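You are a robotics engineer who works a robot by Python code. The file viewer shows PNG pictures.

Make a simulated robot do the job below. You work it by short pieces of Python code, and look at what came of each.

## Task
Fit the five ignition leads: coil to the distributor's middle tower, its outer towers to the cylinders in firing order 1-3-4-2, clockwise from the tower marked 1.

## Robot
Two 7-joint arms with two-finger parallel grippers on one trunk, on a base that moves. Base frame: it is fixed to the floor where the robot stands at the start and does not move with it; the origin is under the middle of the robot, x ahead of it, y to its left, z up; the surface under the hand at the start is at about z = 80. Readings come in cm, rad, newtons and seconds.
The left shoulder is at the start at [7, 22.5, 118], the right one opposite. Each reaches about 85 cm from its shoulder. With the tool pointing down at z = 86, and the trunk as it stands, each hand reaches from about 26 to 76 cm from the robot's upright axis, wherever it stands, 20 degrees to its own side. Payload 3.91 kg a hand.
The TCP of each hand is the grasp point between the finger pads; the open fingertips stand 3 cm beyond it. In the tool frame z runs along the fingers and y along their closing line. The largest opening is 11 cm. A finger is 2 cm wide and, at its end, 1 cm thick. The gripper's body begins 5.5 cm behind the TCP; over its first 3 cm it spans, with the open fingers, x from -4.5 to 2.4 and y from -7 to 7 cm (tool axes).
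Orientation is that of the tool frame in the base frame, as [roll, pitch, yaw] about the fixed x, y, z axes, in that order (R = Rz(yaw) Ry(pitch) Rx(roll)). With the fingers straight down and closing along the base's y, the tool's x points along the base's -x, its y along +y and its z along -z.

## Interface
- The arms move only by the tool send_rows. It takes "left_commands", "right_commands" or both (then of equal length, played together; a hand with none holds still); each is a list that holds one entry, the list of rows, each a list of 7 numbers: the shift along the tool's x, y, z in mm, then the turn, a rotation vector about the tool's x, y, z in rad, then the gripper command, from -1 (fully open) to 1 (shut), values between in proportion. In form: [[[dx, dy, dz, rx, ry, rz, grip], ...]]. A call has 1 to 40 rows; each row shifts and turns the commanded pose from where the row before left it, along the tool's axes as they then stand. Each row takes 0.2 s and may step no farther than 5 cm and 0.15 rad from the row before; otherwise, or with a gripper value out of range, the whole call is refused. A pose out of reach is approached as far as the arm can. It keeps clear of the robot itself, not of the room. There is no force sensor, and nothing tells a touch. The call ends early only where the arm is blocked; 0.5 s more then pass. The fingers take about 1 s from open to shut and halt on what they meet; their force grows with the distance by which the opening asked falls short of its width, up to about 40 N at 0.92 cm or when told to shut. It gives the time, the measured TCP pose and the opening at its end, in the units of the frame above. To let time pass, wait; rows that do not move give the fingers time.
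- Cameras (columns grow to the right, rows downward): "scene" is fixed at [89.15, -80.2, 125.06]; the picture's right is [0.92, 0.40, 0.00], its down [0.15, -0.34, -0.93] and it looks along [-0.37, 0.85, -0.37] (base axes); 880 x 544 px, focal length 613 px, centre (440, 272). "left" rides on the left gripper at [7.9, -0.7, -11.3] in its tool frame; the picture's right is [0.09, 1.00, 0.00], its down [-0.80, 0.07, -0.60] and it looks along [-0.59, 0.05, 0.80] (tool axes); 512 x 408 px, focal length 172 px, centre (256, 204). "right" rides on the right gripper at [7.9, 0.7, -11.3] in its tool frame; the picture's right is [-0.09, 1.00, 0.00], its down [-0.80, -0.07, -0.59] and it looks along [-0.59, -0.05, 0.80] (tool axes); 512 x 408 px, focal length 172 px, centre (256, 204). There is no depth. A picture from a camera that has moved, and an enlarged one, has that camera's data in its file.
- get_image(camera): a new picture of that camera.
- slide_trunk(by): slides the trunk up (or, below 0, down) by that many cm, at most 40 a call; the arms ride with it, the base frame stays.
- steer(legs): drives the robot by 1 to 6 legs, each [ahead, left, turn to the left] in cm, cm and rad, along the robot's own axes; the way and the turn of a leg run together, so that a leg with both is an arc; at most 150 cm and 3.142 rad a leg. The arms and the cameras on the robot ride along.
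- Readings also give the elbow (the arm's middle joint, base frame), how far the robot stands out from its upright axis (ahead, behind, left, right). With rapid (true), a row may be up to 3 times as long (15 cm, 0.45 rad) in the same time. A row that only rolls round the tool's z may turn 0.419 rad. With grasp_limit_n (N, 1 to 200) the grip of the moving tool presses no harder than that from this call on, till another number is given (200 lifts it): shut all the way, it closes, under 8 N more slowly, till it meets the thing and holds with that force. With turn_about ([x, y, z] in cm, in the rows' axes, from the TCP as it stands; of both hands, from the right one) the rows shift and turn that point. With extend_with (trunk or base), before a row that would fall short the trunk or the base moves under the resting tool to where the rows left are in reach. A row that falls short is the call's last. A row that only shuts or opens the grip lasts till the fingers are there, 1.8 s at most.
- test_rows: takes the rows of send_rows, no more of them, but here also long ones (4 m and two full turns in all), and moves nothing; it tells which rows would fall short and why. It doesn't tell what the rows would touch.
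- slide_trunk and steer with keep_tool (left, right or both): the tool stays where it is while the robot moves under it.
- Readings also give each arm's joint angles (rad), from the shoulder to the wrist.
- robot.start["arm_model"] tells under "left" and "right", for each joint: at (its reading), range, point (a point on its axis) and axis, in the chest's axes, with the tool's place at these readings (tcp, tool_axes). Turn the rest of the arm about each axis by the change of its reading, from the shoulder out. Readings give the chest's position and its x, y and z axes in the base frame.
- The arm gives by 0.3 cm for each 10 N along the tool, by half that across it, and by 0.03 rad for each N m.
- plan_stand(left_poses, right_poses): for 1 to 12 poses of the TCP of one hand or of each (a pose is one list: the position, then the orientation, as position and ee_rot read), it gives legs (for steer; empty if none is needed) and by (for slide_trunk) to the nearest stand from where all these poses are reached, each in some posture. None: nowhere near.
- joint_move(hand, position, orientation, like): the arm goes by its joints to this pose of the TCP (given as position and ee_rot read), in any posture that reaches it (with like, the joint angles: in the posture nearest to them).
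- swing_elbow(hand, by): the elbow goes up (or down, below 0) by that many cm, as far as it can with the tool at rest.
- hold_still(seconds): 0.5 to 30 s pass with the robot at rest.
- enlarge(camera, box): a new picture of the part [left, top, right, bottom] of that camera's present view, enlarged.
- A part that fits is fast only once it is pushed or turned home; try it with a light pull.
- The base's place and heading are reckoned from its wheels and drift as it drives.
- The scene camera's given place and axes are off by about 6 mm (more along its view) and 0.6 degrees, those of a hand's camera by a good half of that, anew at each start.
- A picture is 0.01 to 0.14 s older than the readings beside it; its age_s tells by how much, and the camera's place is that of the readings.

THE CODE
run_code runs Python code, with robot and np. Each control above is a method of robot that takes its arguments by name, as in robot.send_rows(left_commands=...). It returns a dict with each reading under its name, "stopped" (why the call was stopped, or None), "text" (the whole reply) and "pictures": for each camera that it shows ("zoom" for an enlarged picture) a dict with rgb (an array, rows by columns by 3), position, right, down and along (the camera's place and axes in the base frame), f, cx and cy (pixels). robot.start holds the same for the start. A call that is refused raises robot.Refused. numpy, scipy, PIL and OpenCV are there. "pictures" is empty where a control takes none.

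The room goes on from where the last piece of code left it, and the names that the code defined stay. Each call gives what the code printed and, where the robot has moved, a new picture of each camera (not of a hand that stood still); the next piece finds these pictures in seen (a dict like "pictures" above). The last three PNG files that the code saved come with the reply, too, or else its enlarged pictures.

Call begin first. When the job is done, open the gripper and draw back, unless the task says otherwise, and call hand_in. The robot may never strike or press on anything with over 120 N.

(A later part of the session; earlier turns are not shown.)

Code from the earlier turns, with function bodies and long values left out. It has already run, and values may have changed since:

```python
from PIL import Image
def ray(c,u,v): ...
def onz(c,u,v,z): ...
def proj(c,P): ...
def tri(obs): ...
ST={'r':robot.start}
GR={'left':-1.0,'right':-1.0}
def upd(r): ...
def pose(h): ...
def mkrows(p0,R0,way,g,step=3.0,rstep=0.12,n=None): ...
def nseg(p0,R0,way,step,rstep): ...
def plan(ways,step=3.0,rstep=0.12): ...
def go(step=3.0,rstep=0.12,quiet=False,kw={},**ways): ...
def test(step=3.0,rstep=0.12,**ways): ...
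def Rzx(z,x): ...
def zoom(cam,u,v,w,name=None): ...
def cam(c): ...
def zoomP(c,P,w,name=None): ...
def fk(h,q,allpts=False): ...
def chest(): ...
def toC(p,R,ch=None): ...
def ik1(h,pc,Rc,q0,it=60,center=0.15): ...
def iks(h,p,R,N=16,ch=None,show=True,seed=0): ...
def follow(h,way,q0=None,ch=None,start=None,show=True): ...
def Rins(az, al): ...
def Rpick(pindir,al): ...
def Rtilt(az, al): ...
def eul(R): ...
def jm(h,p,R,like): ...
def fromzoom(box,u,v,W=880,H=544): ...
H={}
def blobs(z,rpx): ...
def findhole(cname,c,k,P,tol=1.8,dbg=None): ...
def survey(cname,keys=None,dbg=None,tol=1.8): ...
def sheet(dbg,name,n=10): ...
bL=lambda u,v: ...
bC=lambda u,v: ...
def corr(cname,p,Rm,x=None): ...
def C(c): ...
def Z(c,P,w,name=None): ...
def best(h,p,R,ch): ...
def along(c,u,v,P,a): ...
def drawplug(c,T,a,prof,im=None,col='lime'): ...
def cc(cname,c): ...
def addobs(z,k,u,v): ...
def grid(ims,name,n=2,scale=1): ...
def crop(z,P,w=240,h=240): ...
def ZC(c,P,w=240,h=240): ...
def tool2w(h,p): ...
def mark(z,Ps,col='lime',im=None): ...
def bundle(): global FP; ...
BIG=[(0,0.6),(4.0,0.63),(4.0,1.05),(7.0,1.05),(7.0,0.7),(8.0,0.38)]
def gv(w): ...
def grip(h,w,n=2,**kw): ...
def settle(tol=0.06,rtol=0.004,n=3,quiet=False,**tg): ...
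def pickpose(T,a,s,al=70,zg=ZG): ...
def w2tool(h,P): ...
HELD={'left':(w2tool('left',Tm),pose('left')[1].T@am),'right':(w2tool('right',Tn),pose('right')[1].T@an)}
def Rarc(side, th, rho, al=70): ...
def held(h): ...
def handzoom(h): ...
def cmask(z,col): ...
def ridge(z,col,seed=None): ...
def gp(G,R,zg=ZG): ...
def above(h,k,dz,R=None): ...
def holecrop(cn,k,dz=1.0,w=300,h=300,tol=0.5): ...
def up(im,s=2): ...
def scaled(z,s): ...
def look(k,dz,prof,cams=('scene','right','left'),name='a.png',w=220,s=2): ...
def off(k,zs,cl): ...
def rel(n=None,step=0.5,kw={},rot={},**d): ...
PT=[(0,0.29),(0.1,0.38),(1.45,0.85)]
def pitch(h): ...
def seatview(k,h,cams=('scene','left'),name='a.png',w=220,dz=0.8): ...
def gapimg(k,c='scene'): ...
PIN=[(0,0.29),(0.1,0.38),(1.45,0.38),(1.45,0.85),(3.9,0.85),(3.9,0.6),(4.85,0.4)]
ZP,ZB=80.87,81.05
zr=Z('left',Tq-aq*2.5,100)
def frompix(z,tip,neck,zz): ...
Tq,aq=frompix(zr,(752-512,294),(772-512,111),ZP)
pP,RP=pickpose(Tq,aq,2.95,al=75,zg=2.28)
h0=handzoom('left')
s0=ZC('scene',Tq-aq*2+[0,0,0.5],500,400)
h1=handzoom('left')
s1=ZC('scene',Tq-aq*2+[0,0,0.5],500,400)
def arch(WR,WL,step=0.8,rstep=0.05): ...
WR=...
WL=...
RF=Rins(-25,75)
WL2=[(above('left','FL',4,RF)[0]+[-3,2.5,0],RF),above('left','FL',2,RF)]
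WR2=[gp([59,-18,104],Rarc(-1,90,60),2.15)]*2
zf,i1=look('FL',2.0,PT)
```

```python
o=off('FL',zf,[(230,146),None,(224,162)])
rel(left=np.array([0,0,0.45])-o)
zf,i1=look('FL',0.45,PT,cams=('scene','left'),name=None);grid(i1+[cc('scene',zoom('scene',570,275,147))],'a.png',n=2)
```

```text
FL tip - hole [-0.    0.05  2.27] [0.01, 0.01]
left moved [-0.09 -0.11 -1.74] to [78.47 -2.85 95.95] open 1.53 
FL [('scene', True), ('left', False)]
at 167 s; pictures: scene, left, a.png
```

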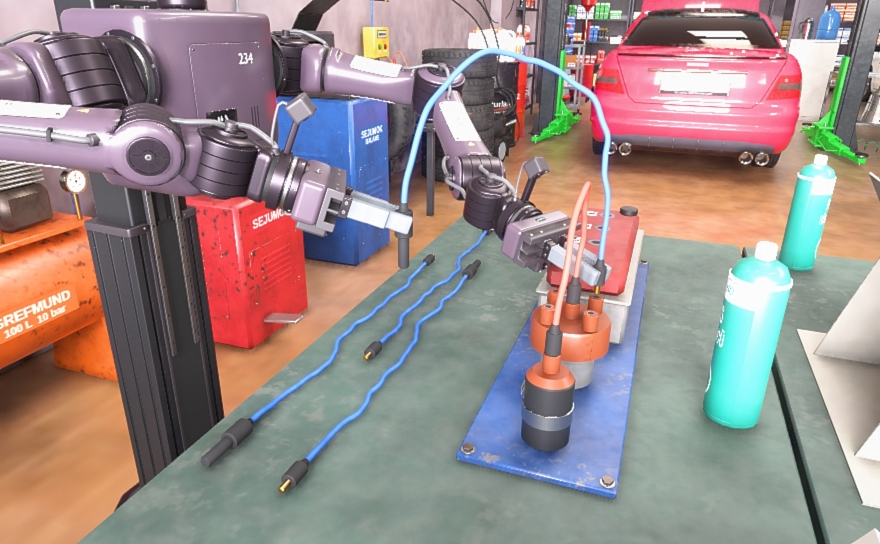

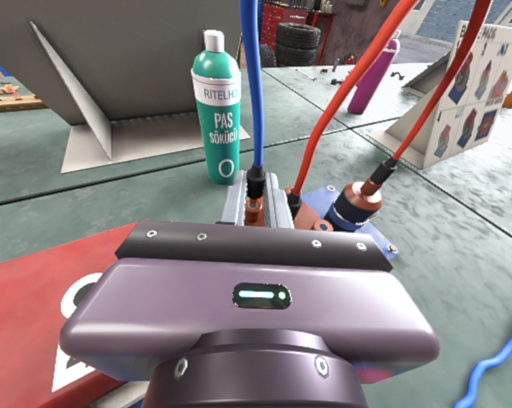

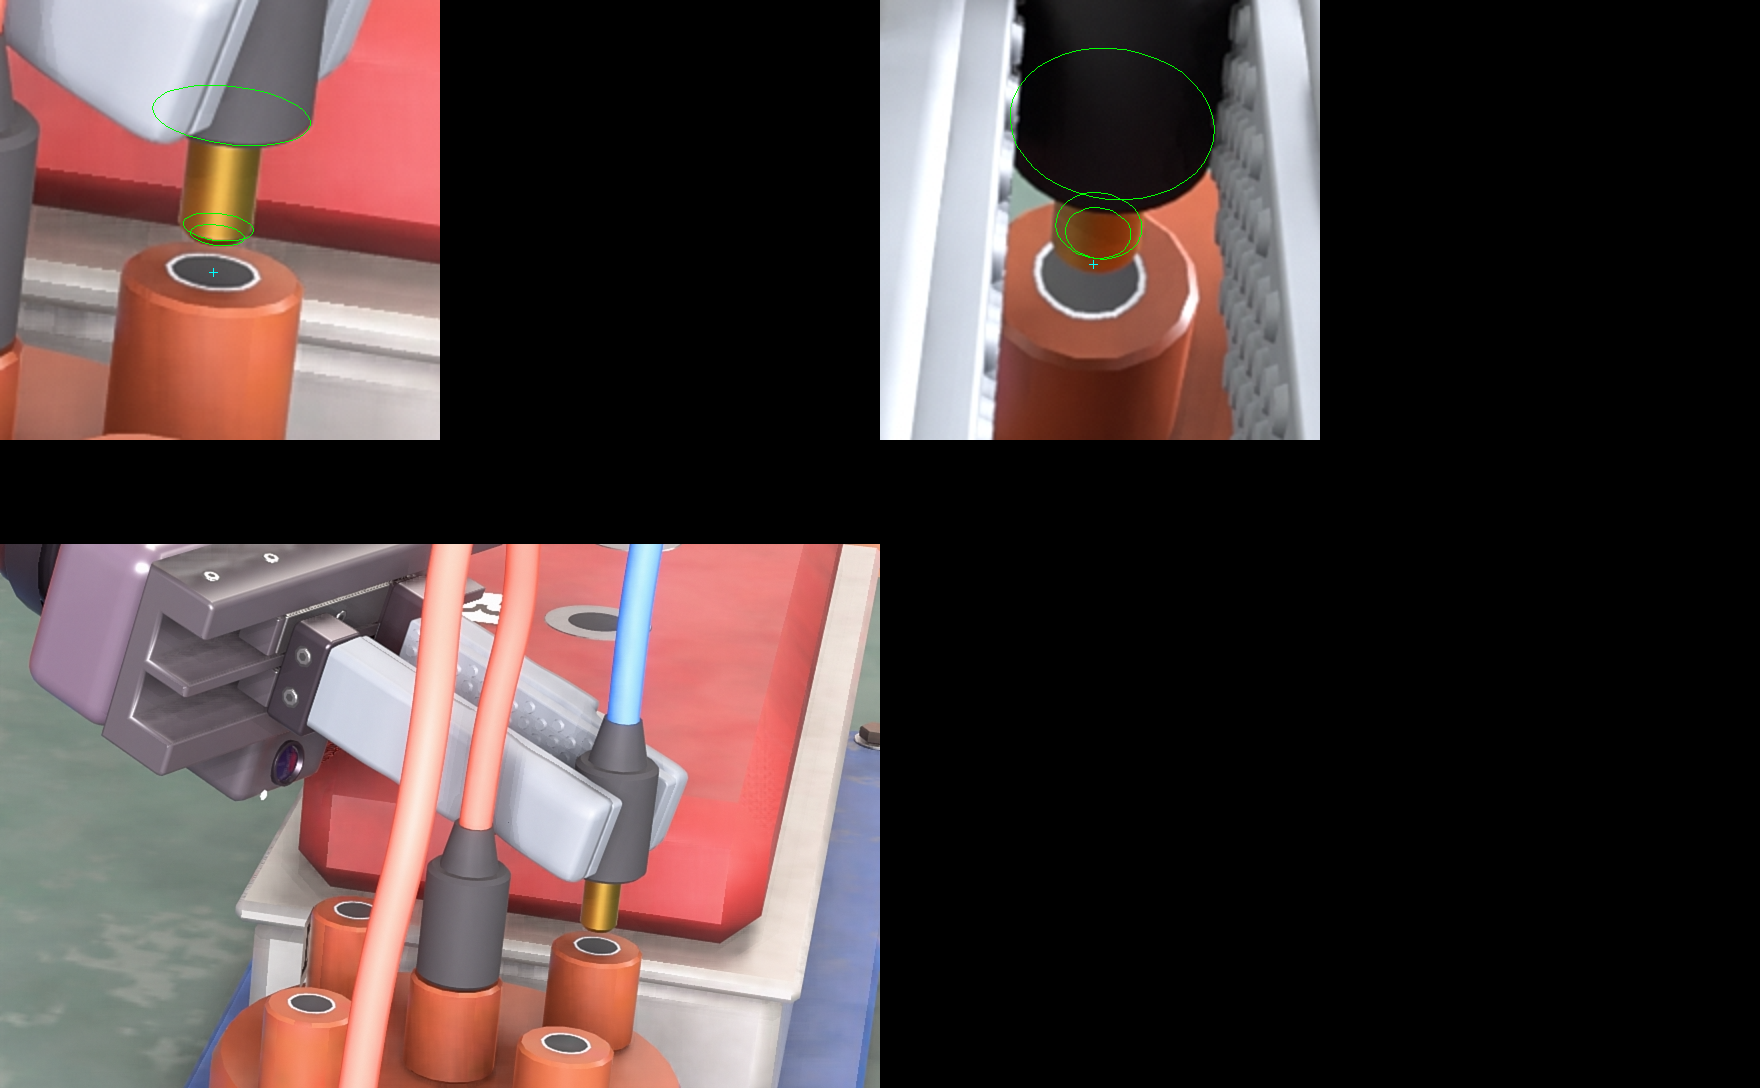

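```python
print(pitch('left'))
rel(left=[0,0,-1.15],n=6);print(pitch('left'))
seatview('FL','left',cams=('scene',))
z=ZC('right',[72,3,93],400,400);Image.fromarray(z['rgb']).save('b.png')
```

```text
75.28784718317416
left moved [ 0.16  0.04 -0.84] to [78.63 -2.81 95.11] open 1.53 
75.74617465198448
at 168 s; pictures: scene, left, a.png, b.png
```

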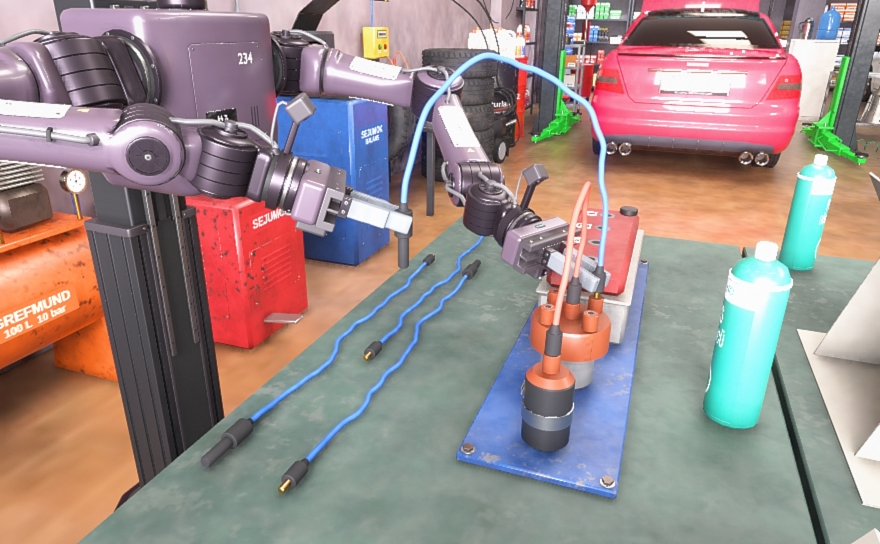

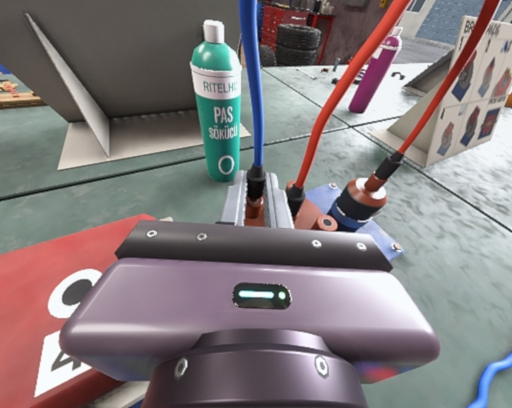

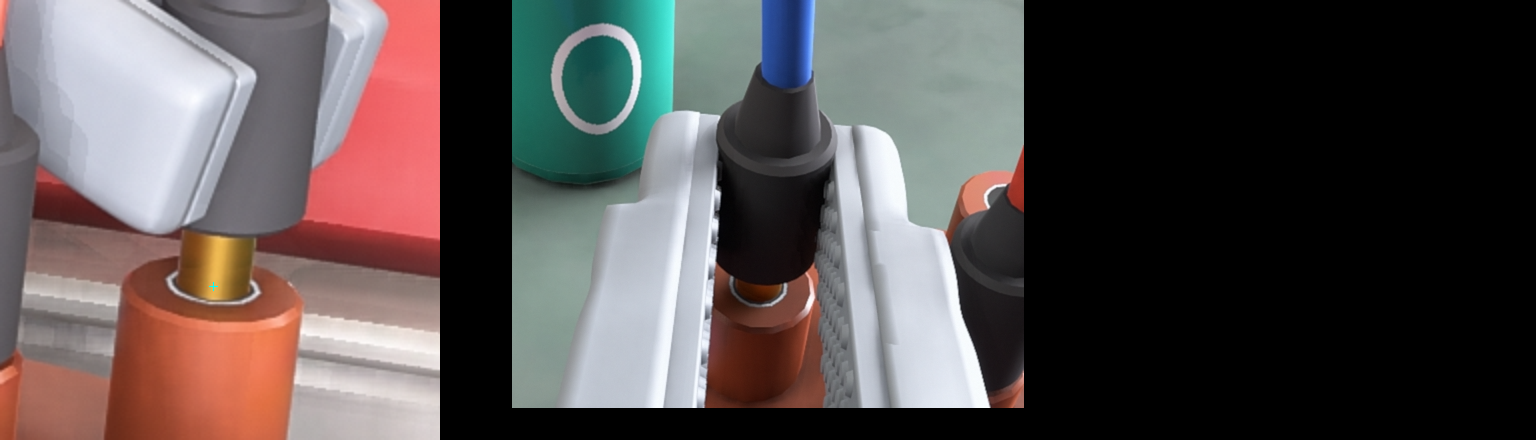

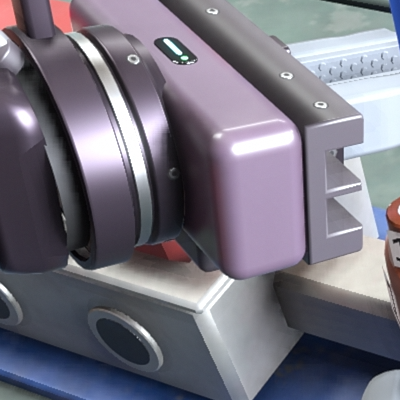

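```python
rel(left=[0,0,-1.65],n=10);print(pitch('left'))
seatview('FL','left',cams=('scene',))
```

```text
left moved [-0.11  0.01 -0.97] to [78.52 -2.8  94.14] open 1.53 
76.43745848864721
at 171 s; pictures: scene, left, a.png
```

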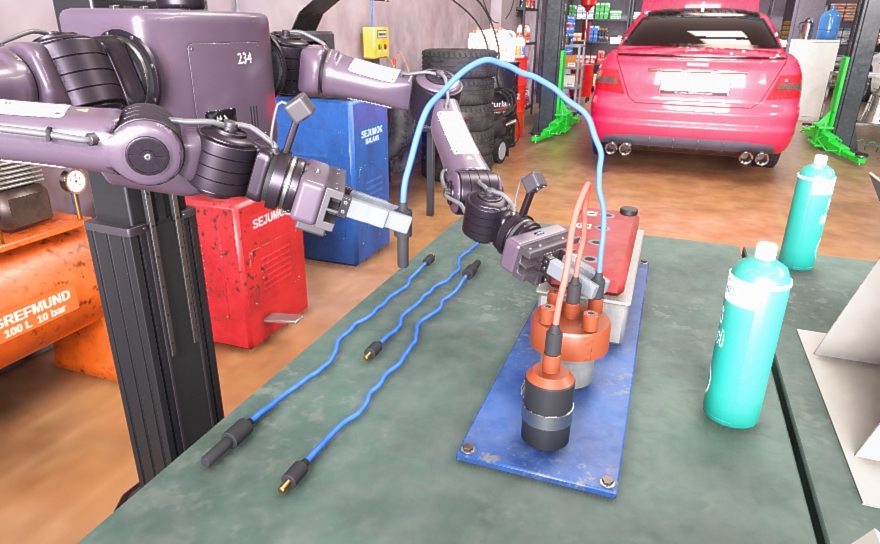

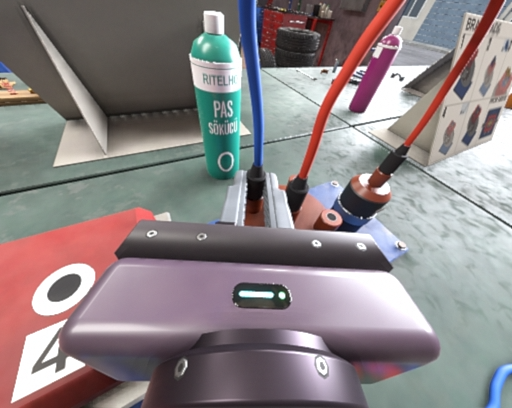

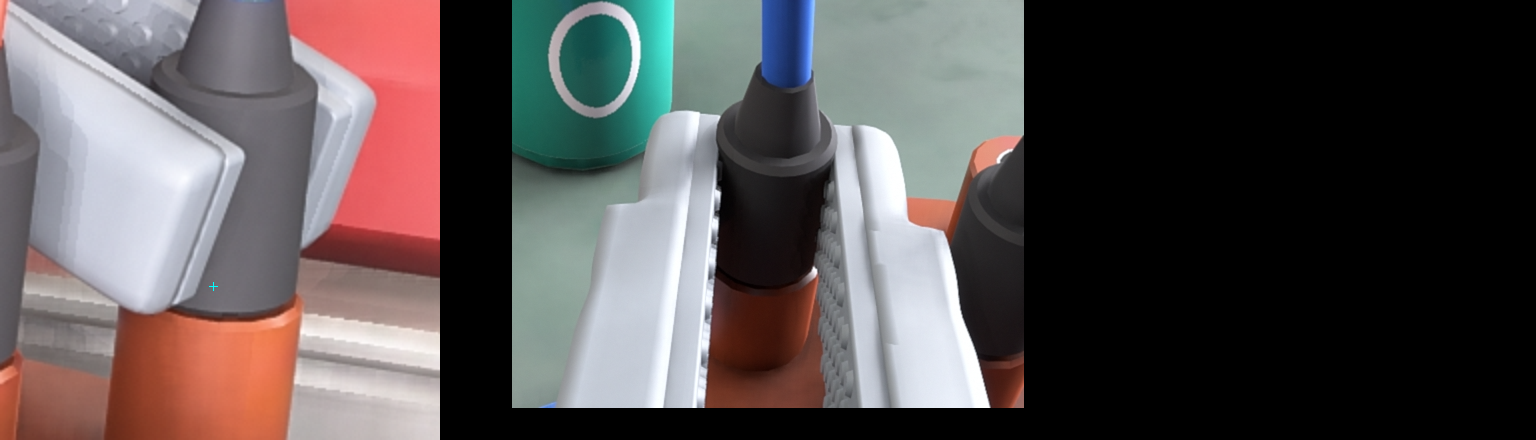

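```python
def pull_release(h,k,lag,w,back=(3,10)):
    g0=gapimg(k)
    rel(**{h:[0,0,lag+0.3]},n=6);print(pitch(h));g1=gapimg(k)
    rel(**{h:[0,0,-0.35]},n=2)
    grip(h,w,n=2)
    p,R=pose(h);go(**{h:[(p-R[:,2]*back[0]+[0,0,0.3],R),(p-R[:,2]*back[1]+[0,0,3],R)]},step=1.2)
    grid([g0,g1,gapimg(k)],'a.png',n=3)
pull_release('left','FL',0.9,2.4)
wl=[([64,15,103],Rins(-40,70)),([70,38,102],Rins(-70,65))]
follow('left',wl);test(left=wl)
RC=Rins(25,70)
wr=[gp([60,-2,104],Rins(28,70),2.15),gp([68,14,103],RC,2.15),above('right','c3',2,RC),above('right','c3',-5,RC)]
follow('right',wr)
```

```text
left moved [ 0.15 -0.01  0.01] to [78.67 -2.81 94.15] open 1.53 
75.05791190389414
left moved [0.   0.01 0.  ] to [78.67 -2.8  94.15] open 1.53 
left opening 2.44 None
left at [69.71  1.49 99.61] err [-0.01  0.3   0.11] rot err 0.002 open 2.44 q [1.541, 0.682, -1.918, 1.838, 0.112, -0.707, -1.504] elb [37.85, 39.88, 116.58]
   left [ 64.  15. 103.] worst err 0.00 minmargin 0.46 [ 1.46  1.27 -1.65  2.05 -0.19 -0.11 -1.65] elbow [ 24.31  50.3  116.44]
   left [ 70.  38. 102.] worst err 0.00 minmargin 0.54 [ 1.68  0.99 -1.91  0.86 -0.7   1.26 -2.34] elbow [ 31.66  46.22 119.17]
14 every row is in reach
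   right [ 58.22  -2.95 104.74] worst err 0.00 minmargin 0.15 [ 1.54  0.92 -1.67  2.27 -0.33 -0.84 -1.32] elbow [ 33.24 -45.41 116.77]
   right [ 66.17  13.15 103.74] worst err 0.00 minmargin 0.32 [ 1.42  0.28 -1.54  1.68 -0.4  -0.95 -1.32] elbow [ 42.57 -29.06 113.32]
   right [ 74.95  17.9  100.76] worst err 0.00 minmargin 0.43 [ 1.4   0.02 -1.59  1.18 -0.24 -0.72 -1.46] elbow [ 43.09 -21.49 112.48]
   right [74.95 17.9  93.76] worst err 0.00 minmargin 0.39 [ 1.29 -0.01 -1.69  1.08 -0.06 -0.67 -1.54] elbow [ 42.24 -20.41 109.16]
at 176 s; pictures: scene, left, a.png
```

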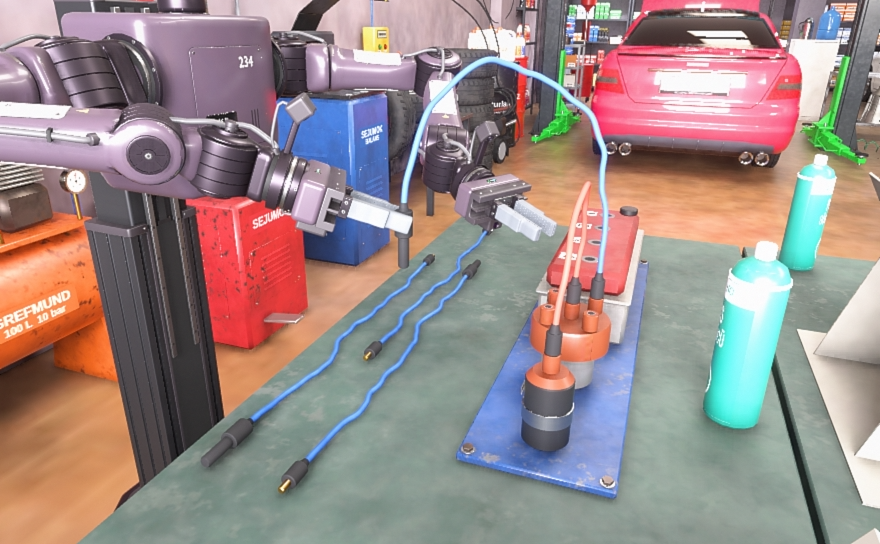

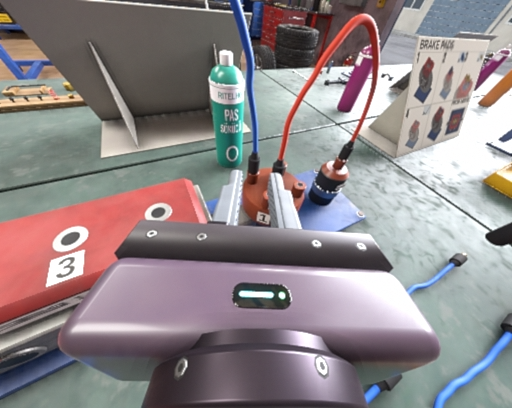

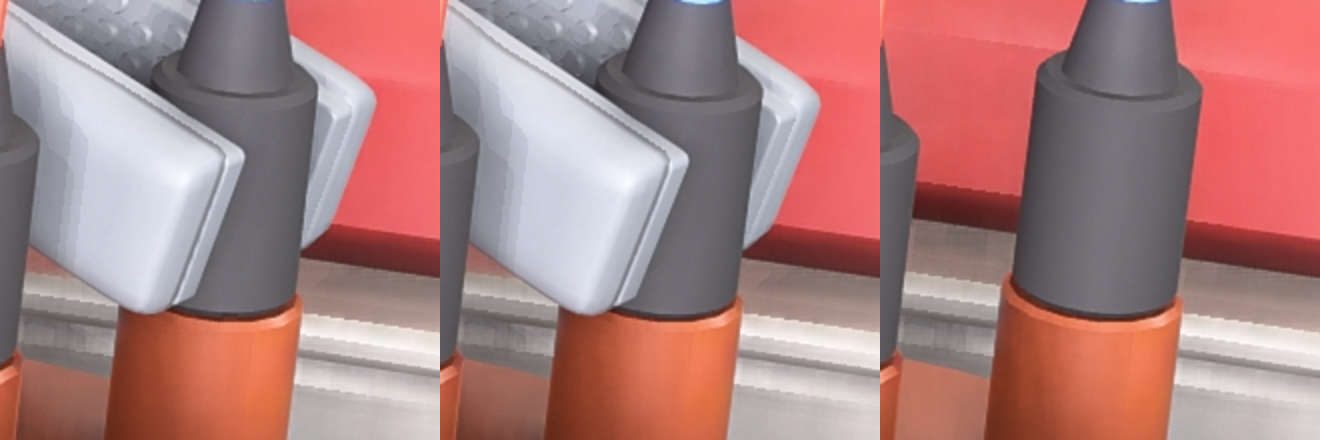

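```python
GR['left']=-1.0
go(left=[(pose('left')[0]+[-4,5,2],pose('left')[1])]+wl[1:])
test(right=wr)
go(right=wr[:2],step=1.2,rstep=0.05)
Th,ah=held('right')
grid([drawplug(ZC(c,Th-ah*3.5,440,440),Th,ah,BIG) for c in ('scene','left')]+[handzoom('right')],'a.png',n=3)
```

```text
left at [ 69.98  38.01 101.9 ] err [-0.02  0.01 -0.1 ] rot err 0.007 open 11.02 q [1.756, 1.049, -2.101, 0.991, -0.269, 1.244, -2.002] elb [29.84, 47.61, 120.42]
19 every row is in reach
right at [ 66.51  13.2  103.89] err [0.34 0.05 0.15] rot err 0.009 open 1.9 q [1.667, 0.244, -1.792, 1.702, -0.449, -0.894, -0.993] elb [42.89, -27.73, 120.63]
at 186 s; pictures: scene, right, left, a.png
```

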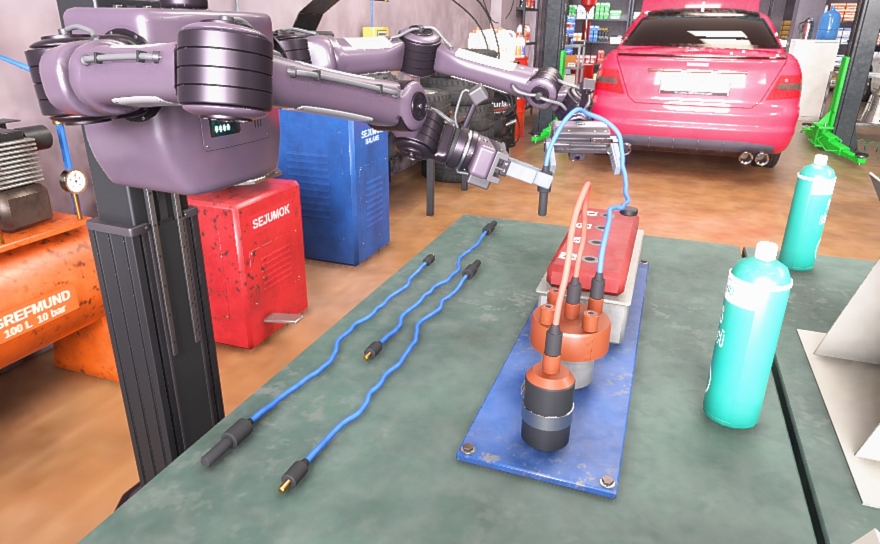

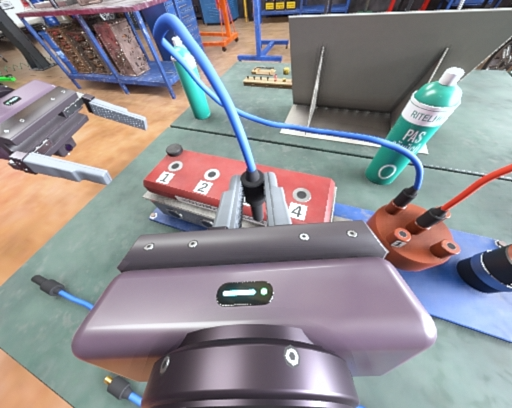

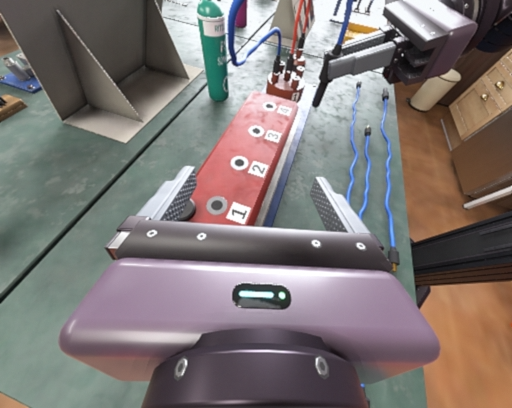

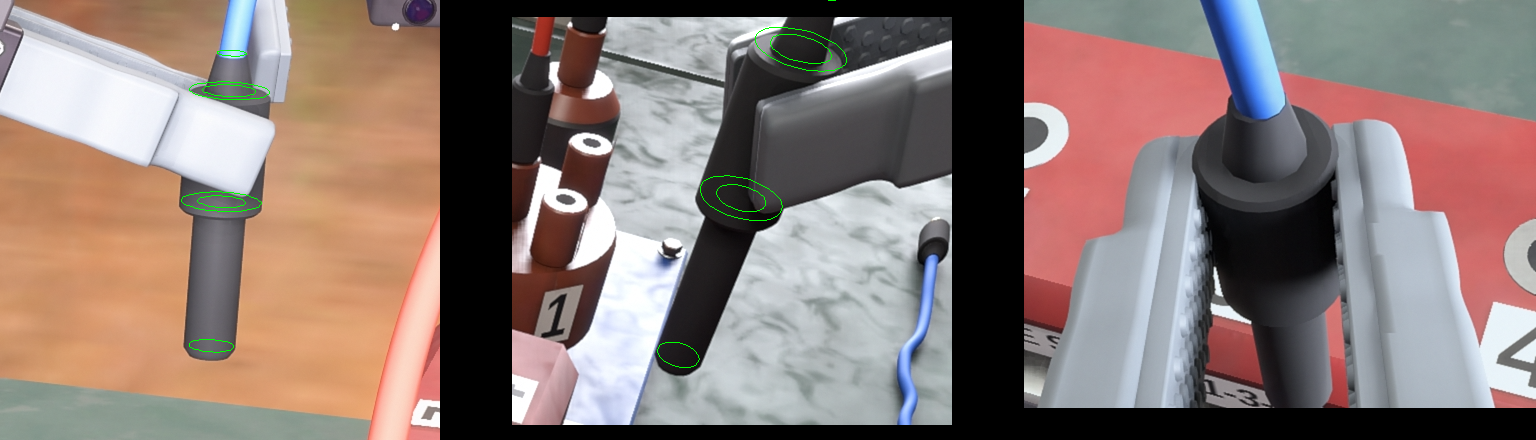

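```python
t,a=HELD['right'];t=t+0.2*a;t[1]=0;HELD['right']=(t,a)
go(right=[above('right','c3',3.5,RC),above('right','c3',1.5,RC)],step=1.0)
BT=[(0,0.52),(0.15,0.64),(4.0,0.64),(4.0,1.05)]
def look(k,dz,prof,cams=('scene','right','left'),name='a.png',w=220,s=2,cz=None):
    zs=[scaled(holecrop(c,k,dz/2+0.4 if cz is None else cz,w,w),s) for c in cams]
    ims=[mark(z,[H[k]],'cyan',drawplug(z,H[k]+[0,0,dz],[0,0,-1],prof)) for z in zs]
    print(k,[(c,z['fixed']) for c,z in zip(cams,zs)])
    if name: grid(ims,name,n=len(ims))
    return zs,ims
zf,i1=look('c3',1.5,BT,w=400,s=1,cz=2.5)
```

```text
right at [ 74.76  17.9  100.22] err [-0.14 -0.12 -0.24] rot err 0.005 open 1.9 q [1.59, -0.003, -1.859, 1.21, -0.297, -0.674, -1.107] elb [43.45, -20.37, 118.24]
c3 [('scene', True), ('right', False), ('left', True)]
at 189 s; pictures: scene, right, a.png
```

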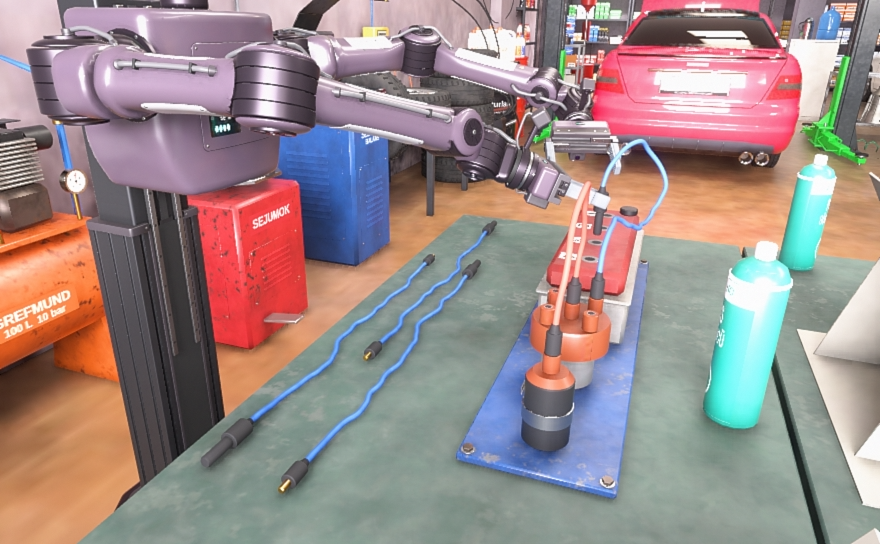

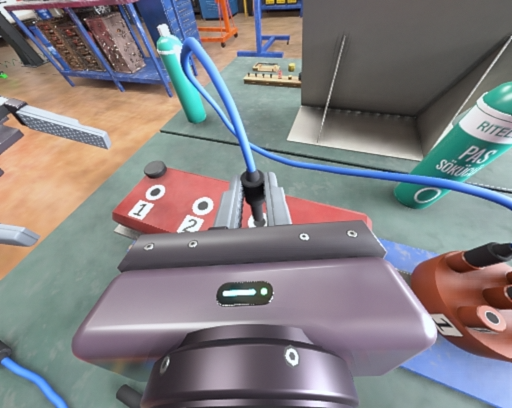

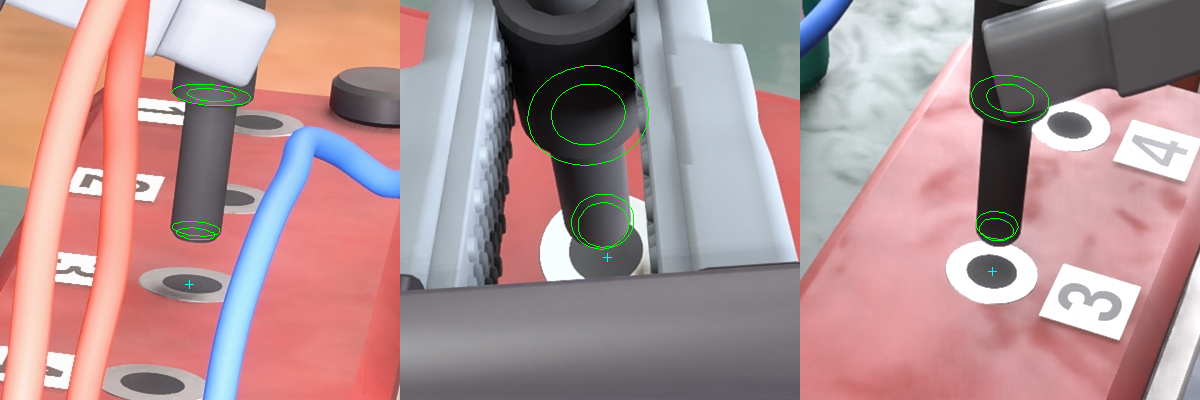

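```python
o=off('c3',zf,[(196,236),(197,222),(198,234)])
rel(right=np.array([0,0,0.6])-o)
zf,i1=look('c3',0.6,BT,w=200,s=2,cz=0.8)
```

```text
c3 tip - hole [-0.02  0.12  1.44] [0.04, 0.06, 0.08]
right moved [ 0.27 -0.04 -0.72] to [75.03 17.86 99.5 ] open 1.9 
c3 [('scene', True), ('right', False), ('left', False)]
at 190 s; pictures: scene, right, a.png
```

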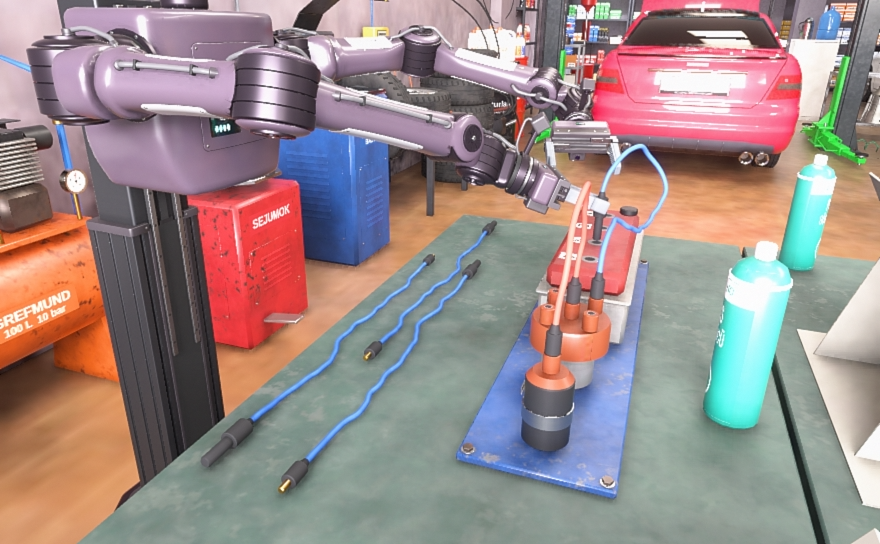

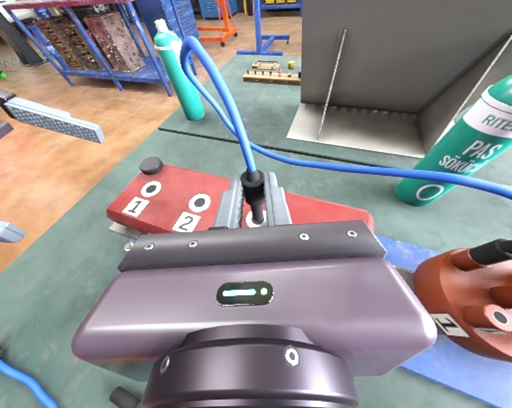

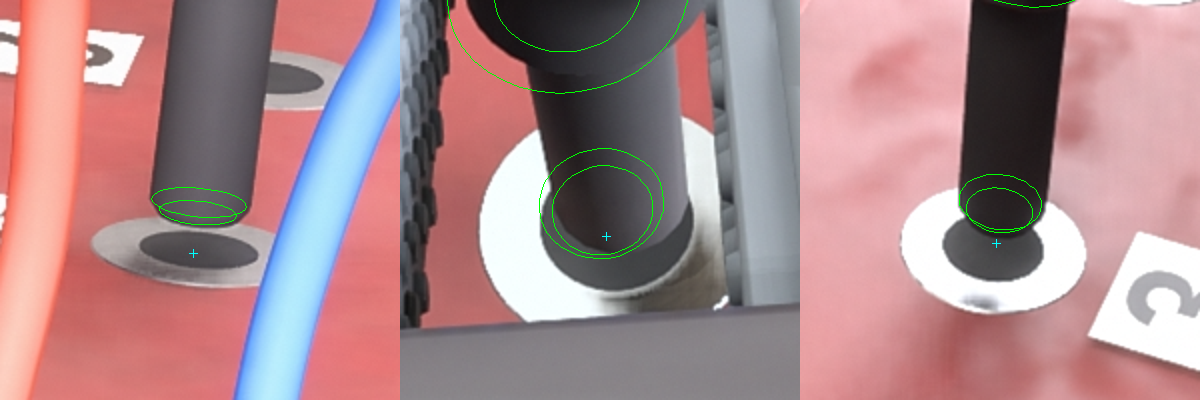

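```python
print(pitch('right'))
rel(right=[0.03,0.06,-0.3],n=2)
rel(right=[0,0,-2.2],n=8);print(pitch('right'))
seatview('c3','right',cams=('scene','left'),dz=1.5)
```

```text
69.78671790066086
right moved [-0.16 -0.02 -0.26] to [74.87 17.84 99.24] open 1.9 
right moved [ 0.01  0.1  -1.92] to [74.88 17.94 97.32] open 1.9 
70.3022422570584
at 193 s; pictures: scene, right, a.png
```

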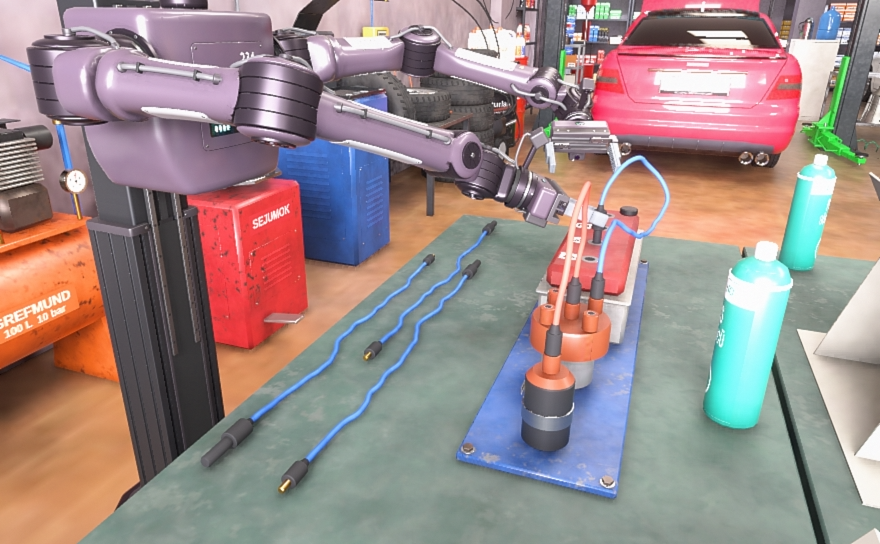

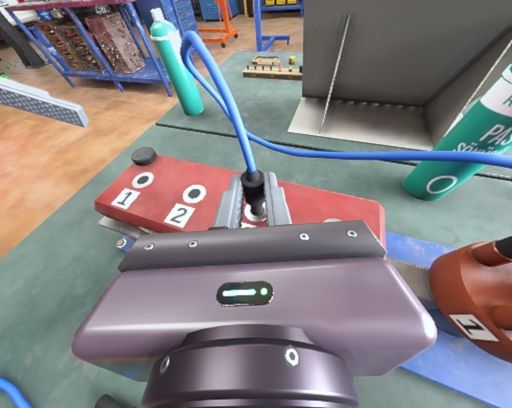

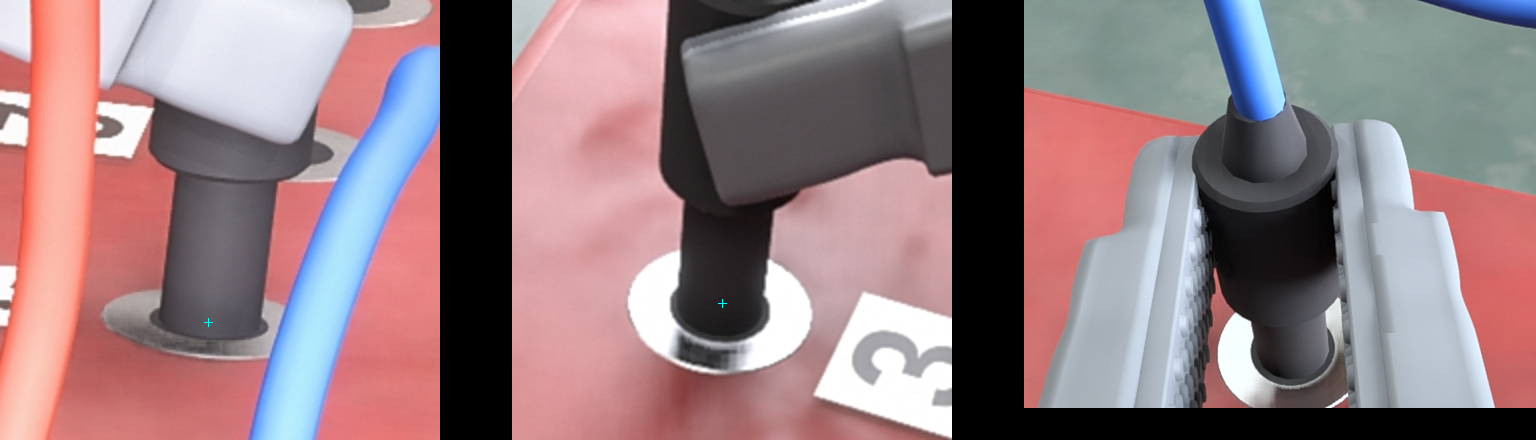

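```python
rel(right=[0,0,-2.1],n=8);print(pitch('right'));a1=[gapimg('c3'),gapimg('c3','left')]
rel(right=[0,0,-0.9],n=6);print(pitch('right'));a2=[gapimg('c3'),gapimg('c3','left')]
grid(a1+[handzoom('right')]+a2,'a.png',n=3)
```

```text
right moved [-0.14 -0.22 -1.74] to [74.74 17.72 95.58] open 1.9 
70.53168839642798
right moved [ 0.05  0.16 -0.73] to [74.79 17.88 94.85] open 1.9 
70.8177936934998
at 196 s; pictures: scene, right, a.png
```

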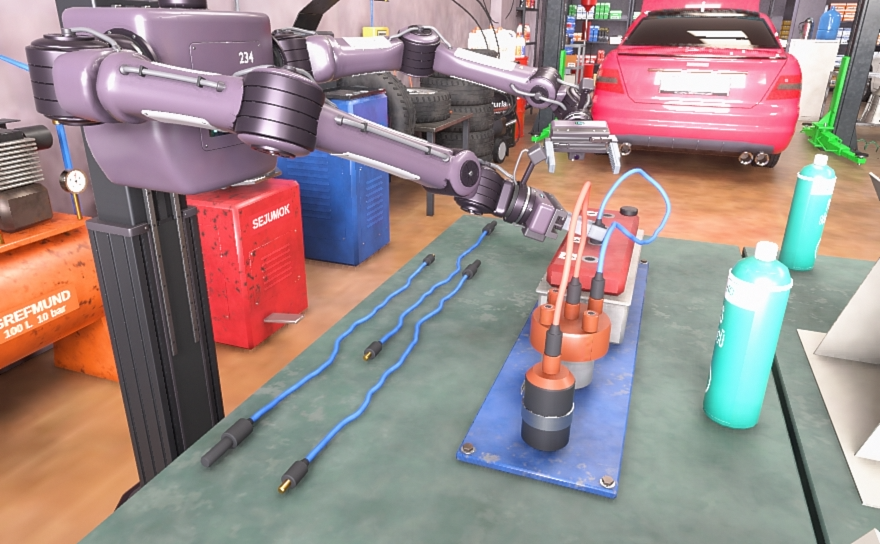

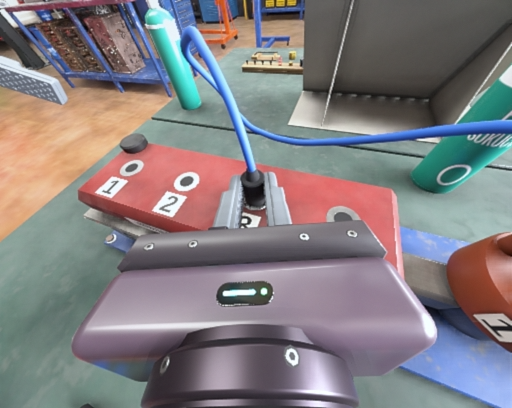

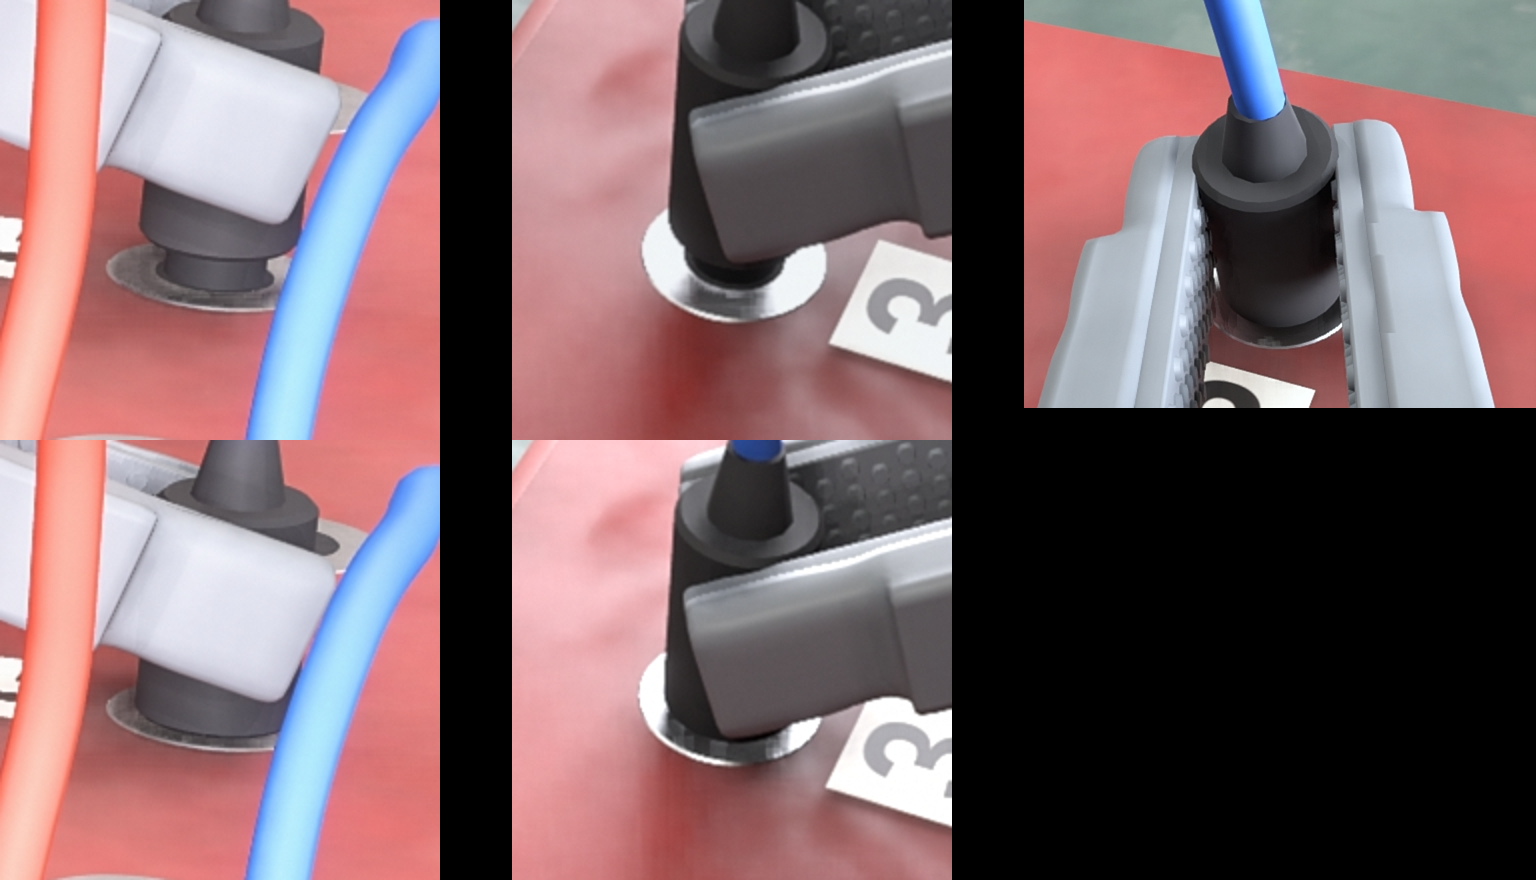

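```python
rel(right=[0,0,-0.25],n=2)
pull_release('right','c3',1.15,3.5)
```

```text
right moved [-0.01  0.   -0.01] to [74.78 17.88 94.84] open 1.9 
right moved [0.06 0.03 0.04] to [74.84 17.91 94.88] open 1.9 
69.95815045615373
right moved [ 0.02 -0.01 -0.01] to [74.86 17.9  94.87] open 1.9 
right opening 3.51 None
right at [ 66.35  13.82 101.46] err [-0.07 -0.01  0.21] rot err 0.003 open 3.51 q [1.642, 0.216, -1.826, 1.669, -0.4, -0.897, -1.012] elb [43.16, -27.09, 119.42]
at 202 s; pictures: scene, right, a.png
```

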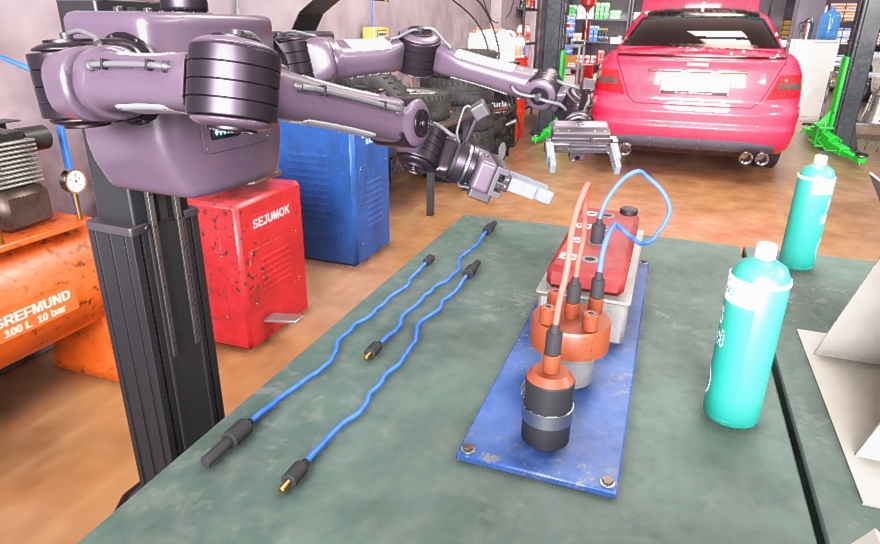

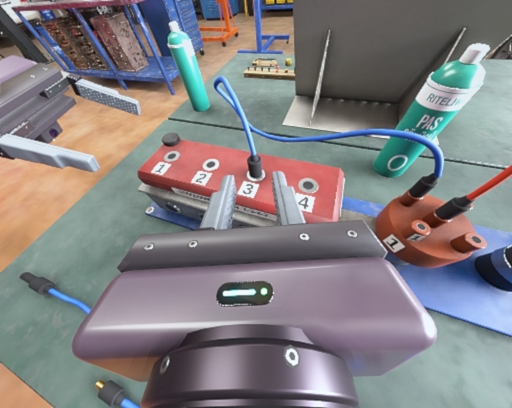

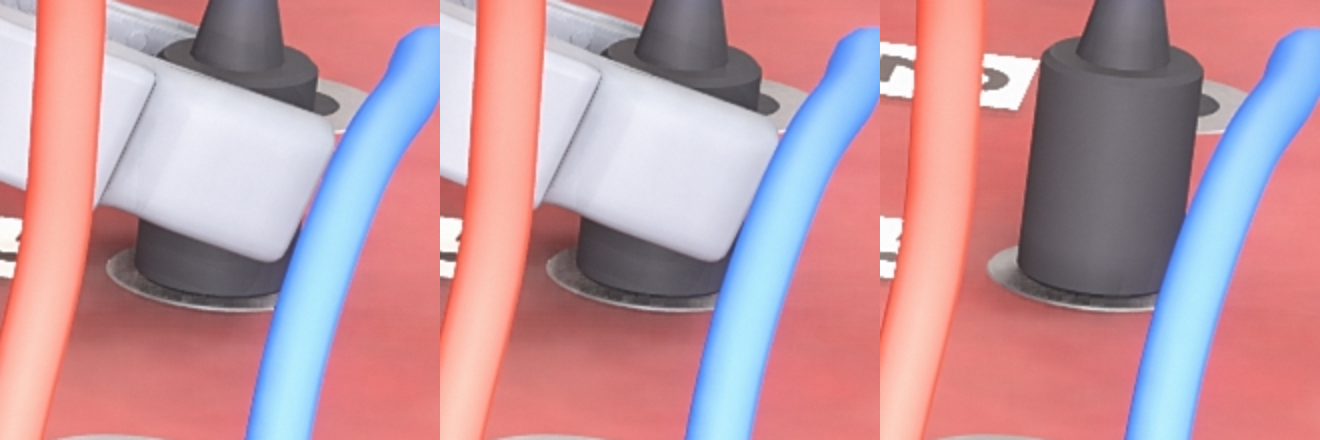

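```python
TC=H['Ctip'].copy();TC[2]=ZP;aC=np.array([0.05,-1,0]);aC/=np.linalg.norm(aC)
pC,RCp=pickpose(TC,aC,3.0,al=75,zg=2.3)
GR['right']=gv(3.0);GR['left']=gv(3.6)
wr=[gp([58,-12,103],Rins(30,70)),gp([57,-28,98],Rarc(-1,45,20,75)),(pC+[0,0,9],Rarc(-1,10,0,75)),(pC+[0,0,3],RCp)]
wl=[gp([57,34,99],Rarc(1,35,10,80))]
follow('right',wr);follow('left',wl)
go(left=wl);go(right=wr)
zr=Z('right',TC-aC*2.5,100);zs=ZC('scene',TC-aC*2+[0,0,0.5],500,400)
grid([drawplug(z,TC,aC,PIN) for z in (zs,zr)],'a.png')
```

```text
right [ 56.01 -13.15 103.84] worst err 0.00 minmargin 0.11 [ 1.45  1.38 -1.68  2.4  -0.16 -0.51 -1.59] elbow [ 20.92 -51.54 116.81]
   right [ 56.19 -29.12 100.02] worst err 0.00 minmargin 0.14 [ 1.55  1.39 -1.4   1.9  -1.15  0.28 -2.36] elbow [ 20.7  -51.61 118.09]
   right [ 55.97 -37.19  92.09] worst err 0.05 minmargin 0.00 [ 1.87  1.02 -1.97  1.59 -1.47  0.08 -2.59] elbow [ 30.3  -46.96 122.32]
   right [ 55.97 -37.19  86.09] worst err 0.00 minmargin 0.06 [ 1.81  0.9  -2.11  1.6  -1.36 -0.08 -2.52] elbow [ 33.14 -44.9  121.55]
   left [ 56.58  35.01 101.19] worst err 0.00 minmargin 0.19 [ 2.17  1.26 -2.07  1.65 -1.28  0.51 -2.61] elbow [ 23.13  50.59 123.09]
left at [ 56.29  34.87 101.36] err [-0.29 -0.14  0.17] rot err 0.004 open 3.62 q [2.391, 1.23, -2.351, 1.703, -1.175, 0.557, -2.552] elb [22.41, 50.52, 125.61]
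right at [ 55.77 -37.33  86.05] err [-0.2  -0.14 -0.04] rot err 0.003 open 3.0 q [1.918, 0.869, -2.285, 1.637, -1.272, -0.012, -2.477] elb [33.36, -44.37, 123.74]
at 211 s; pictures: scene, right, left, a.png
```

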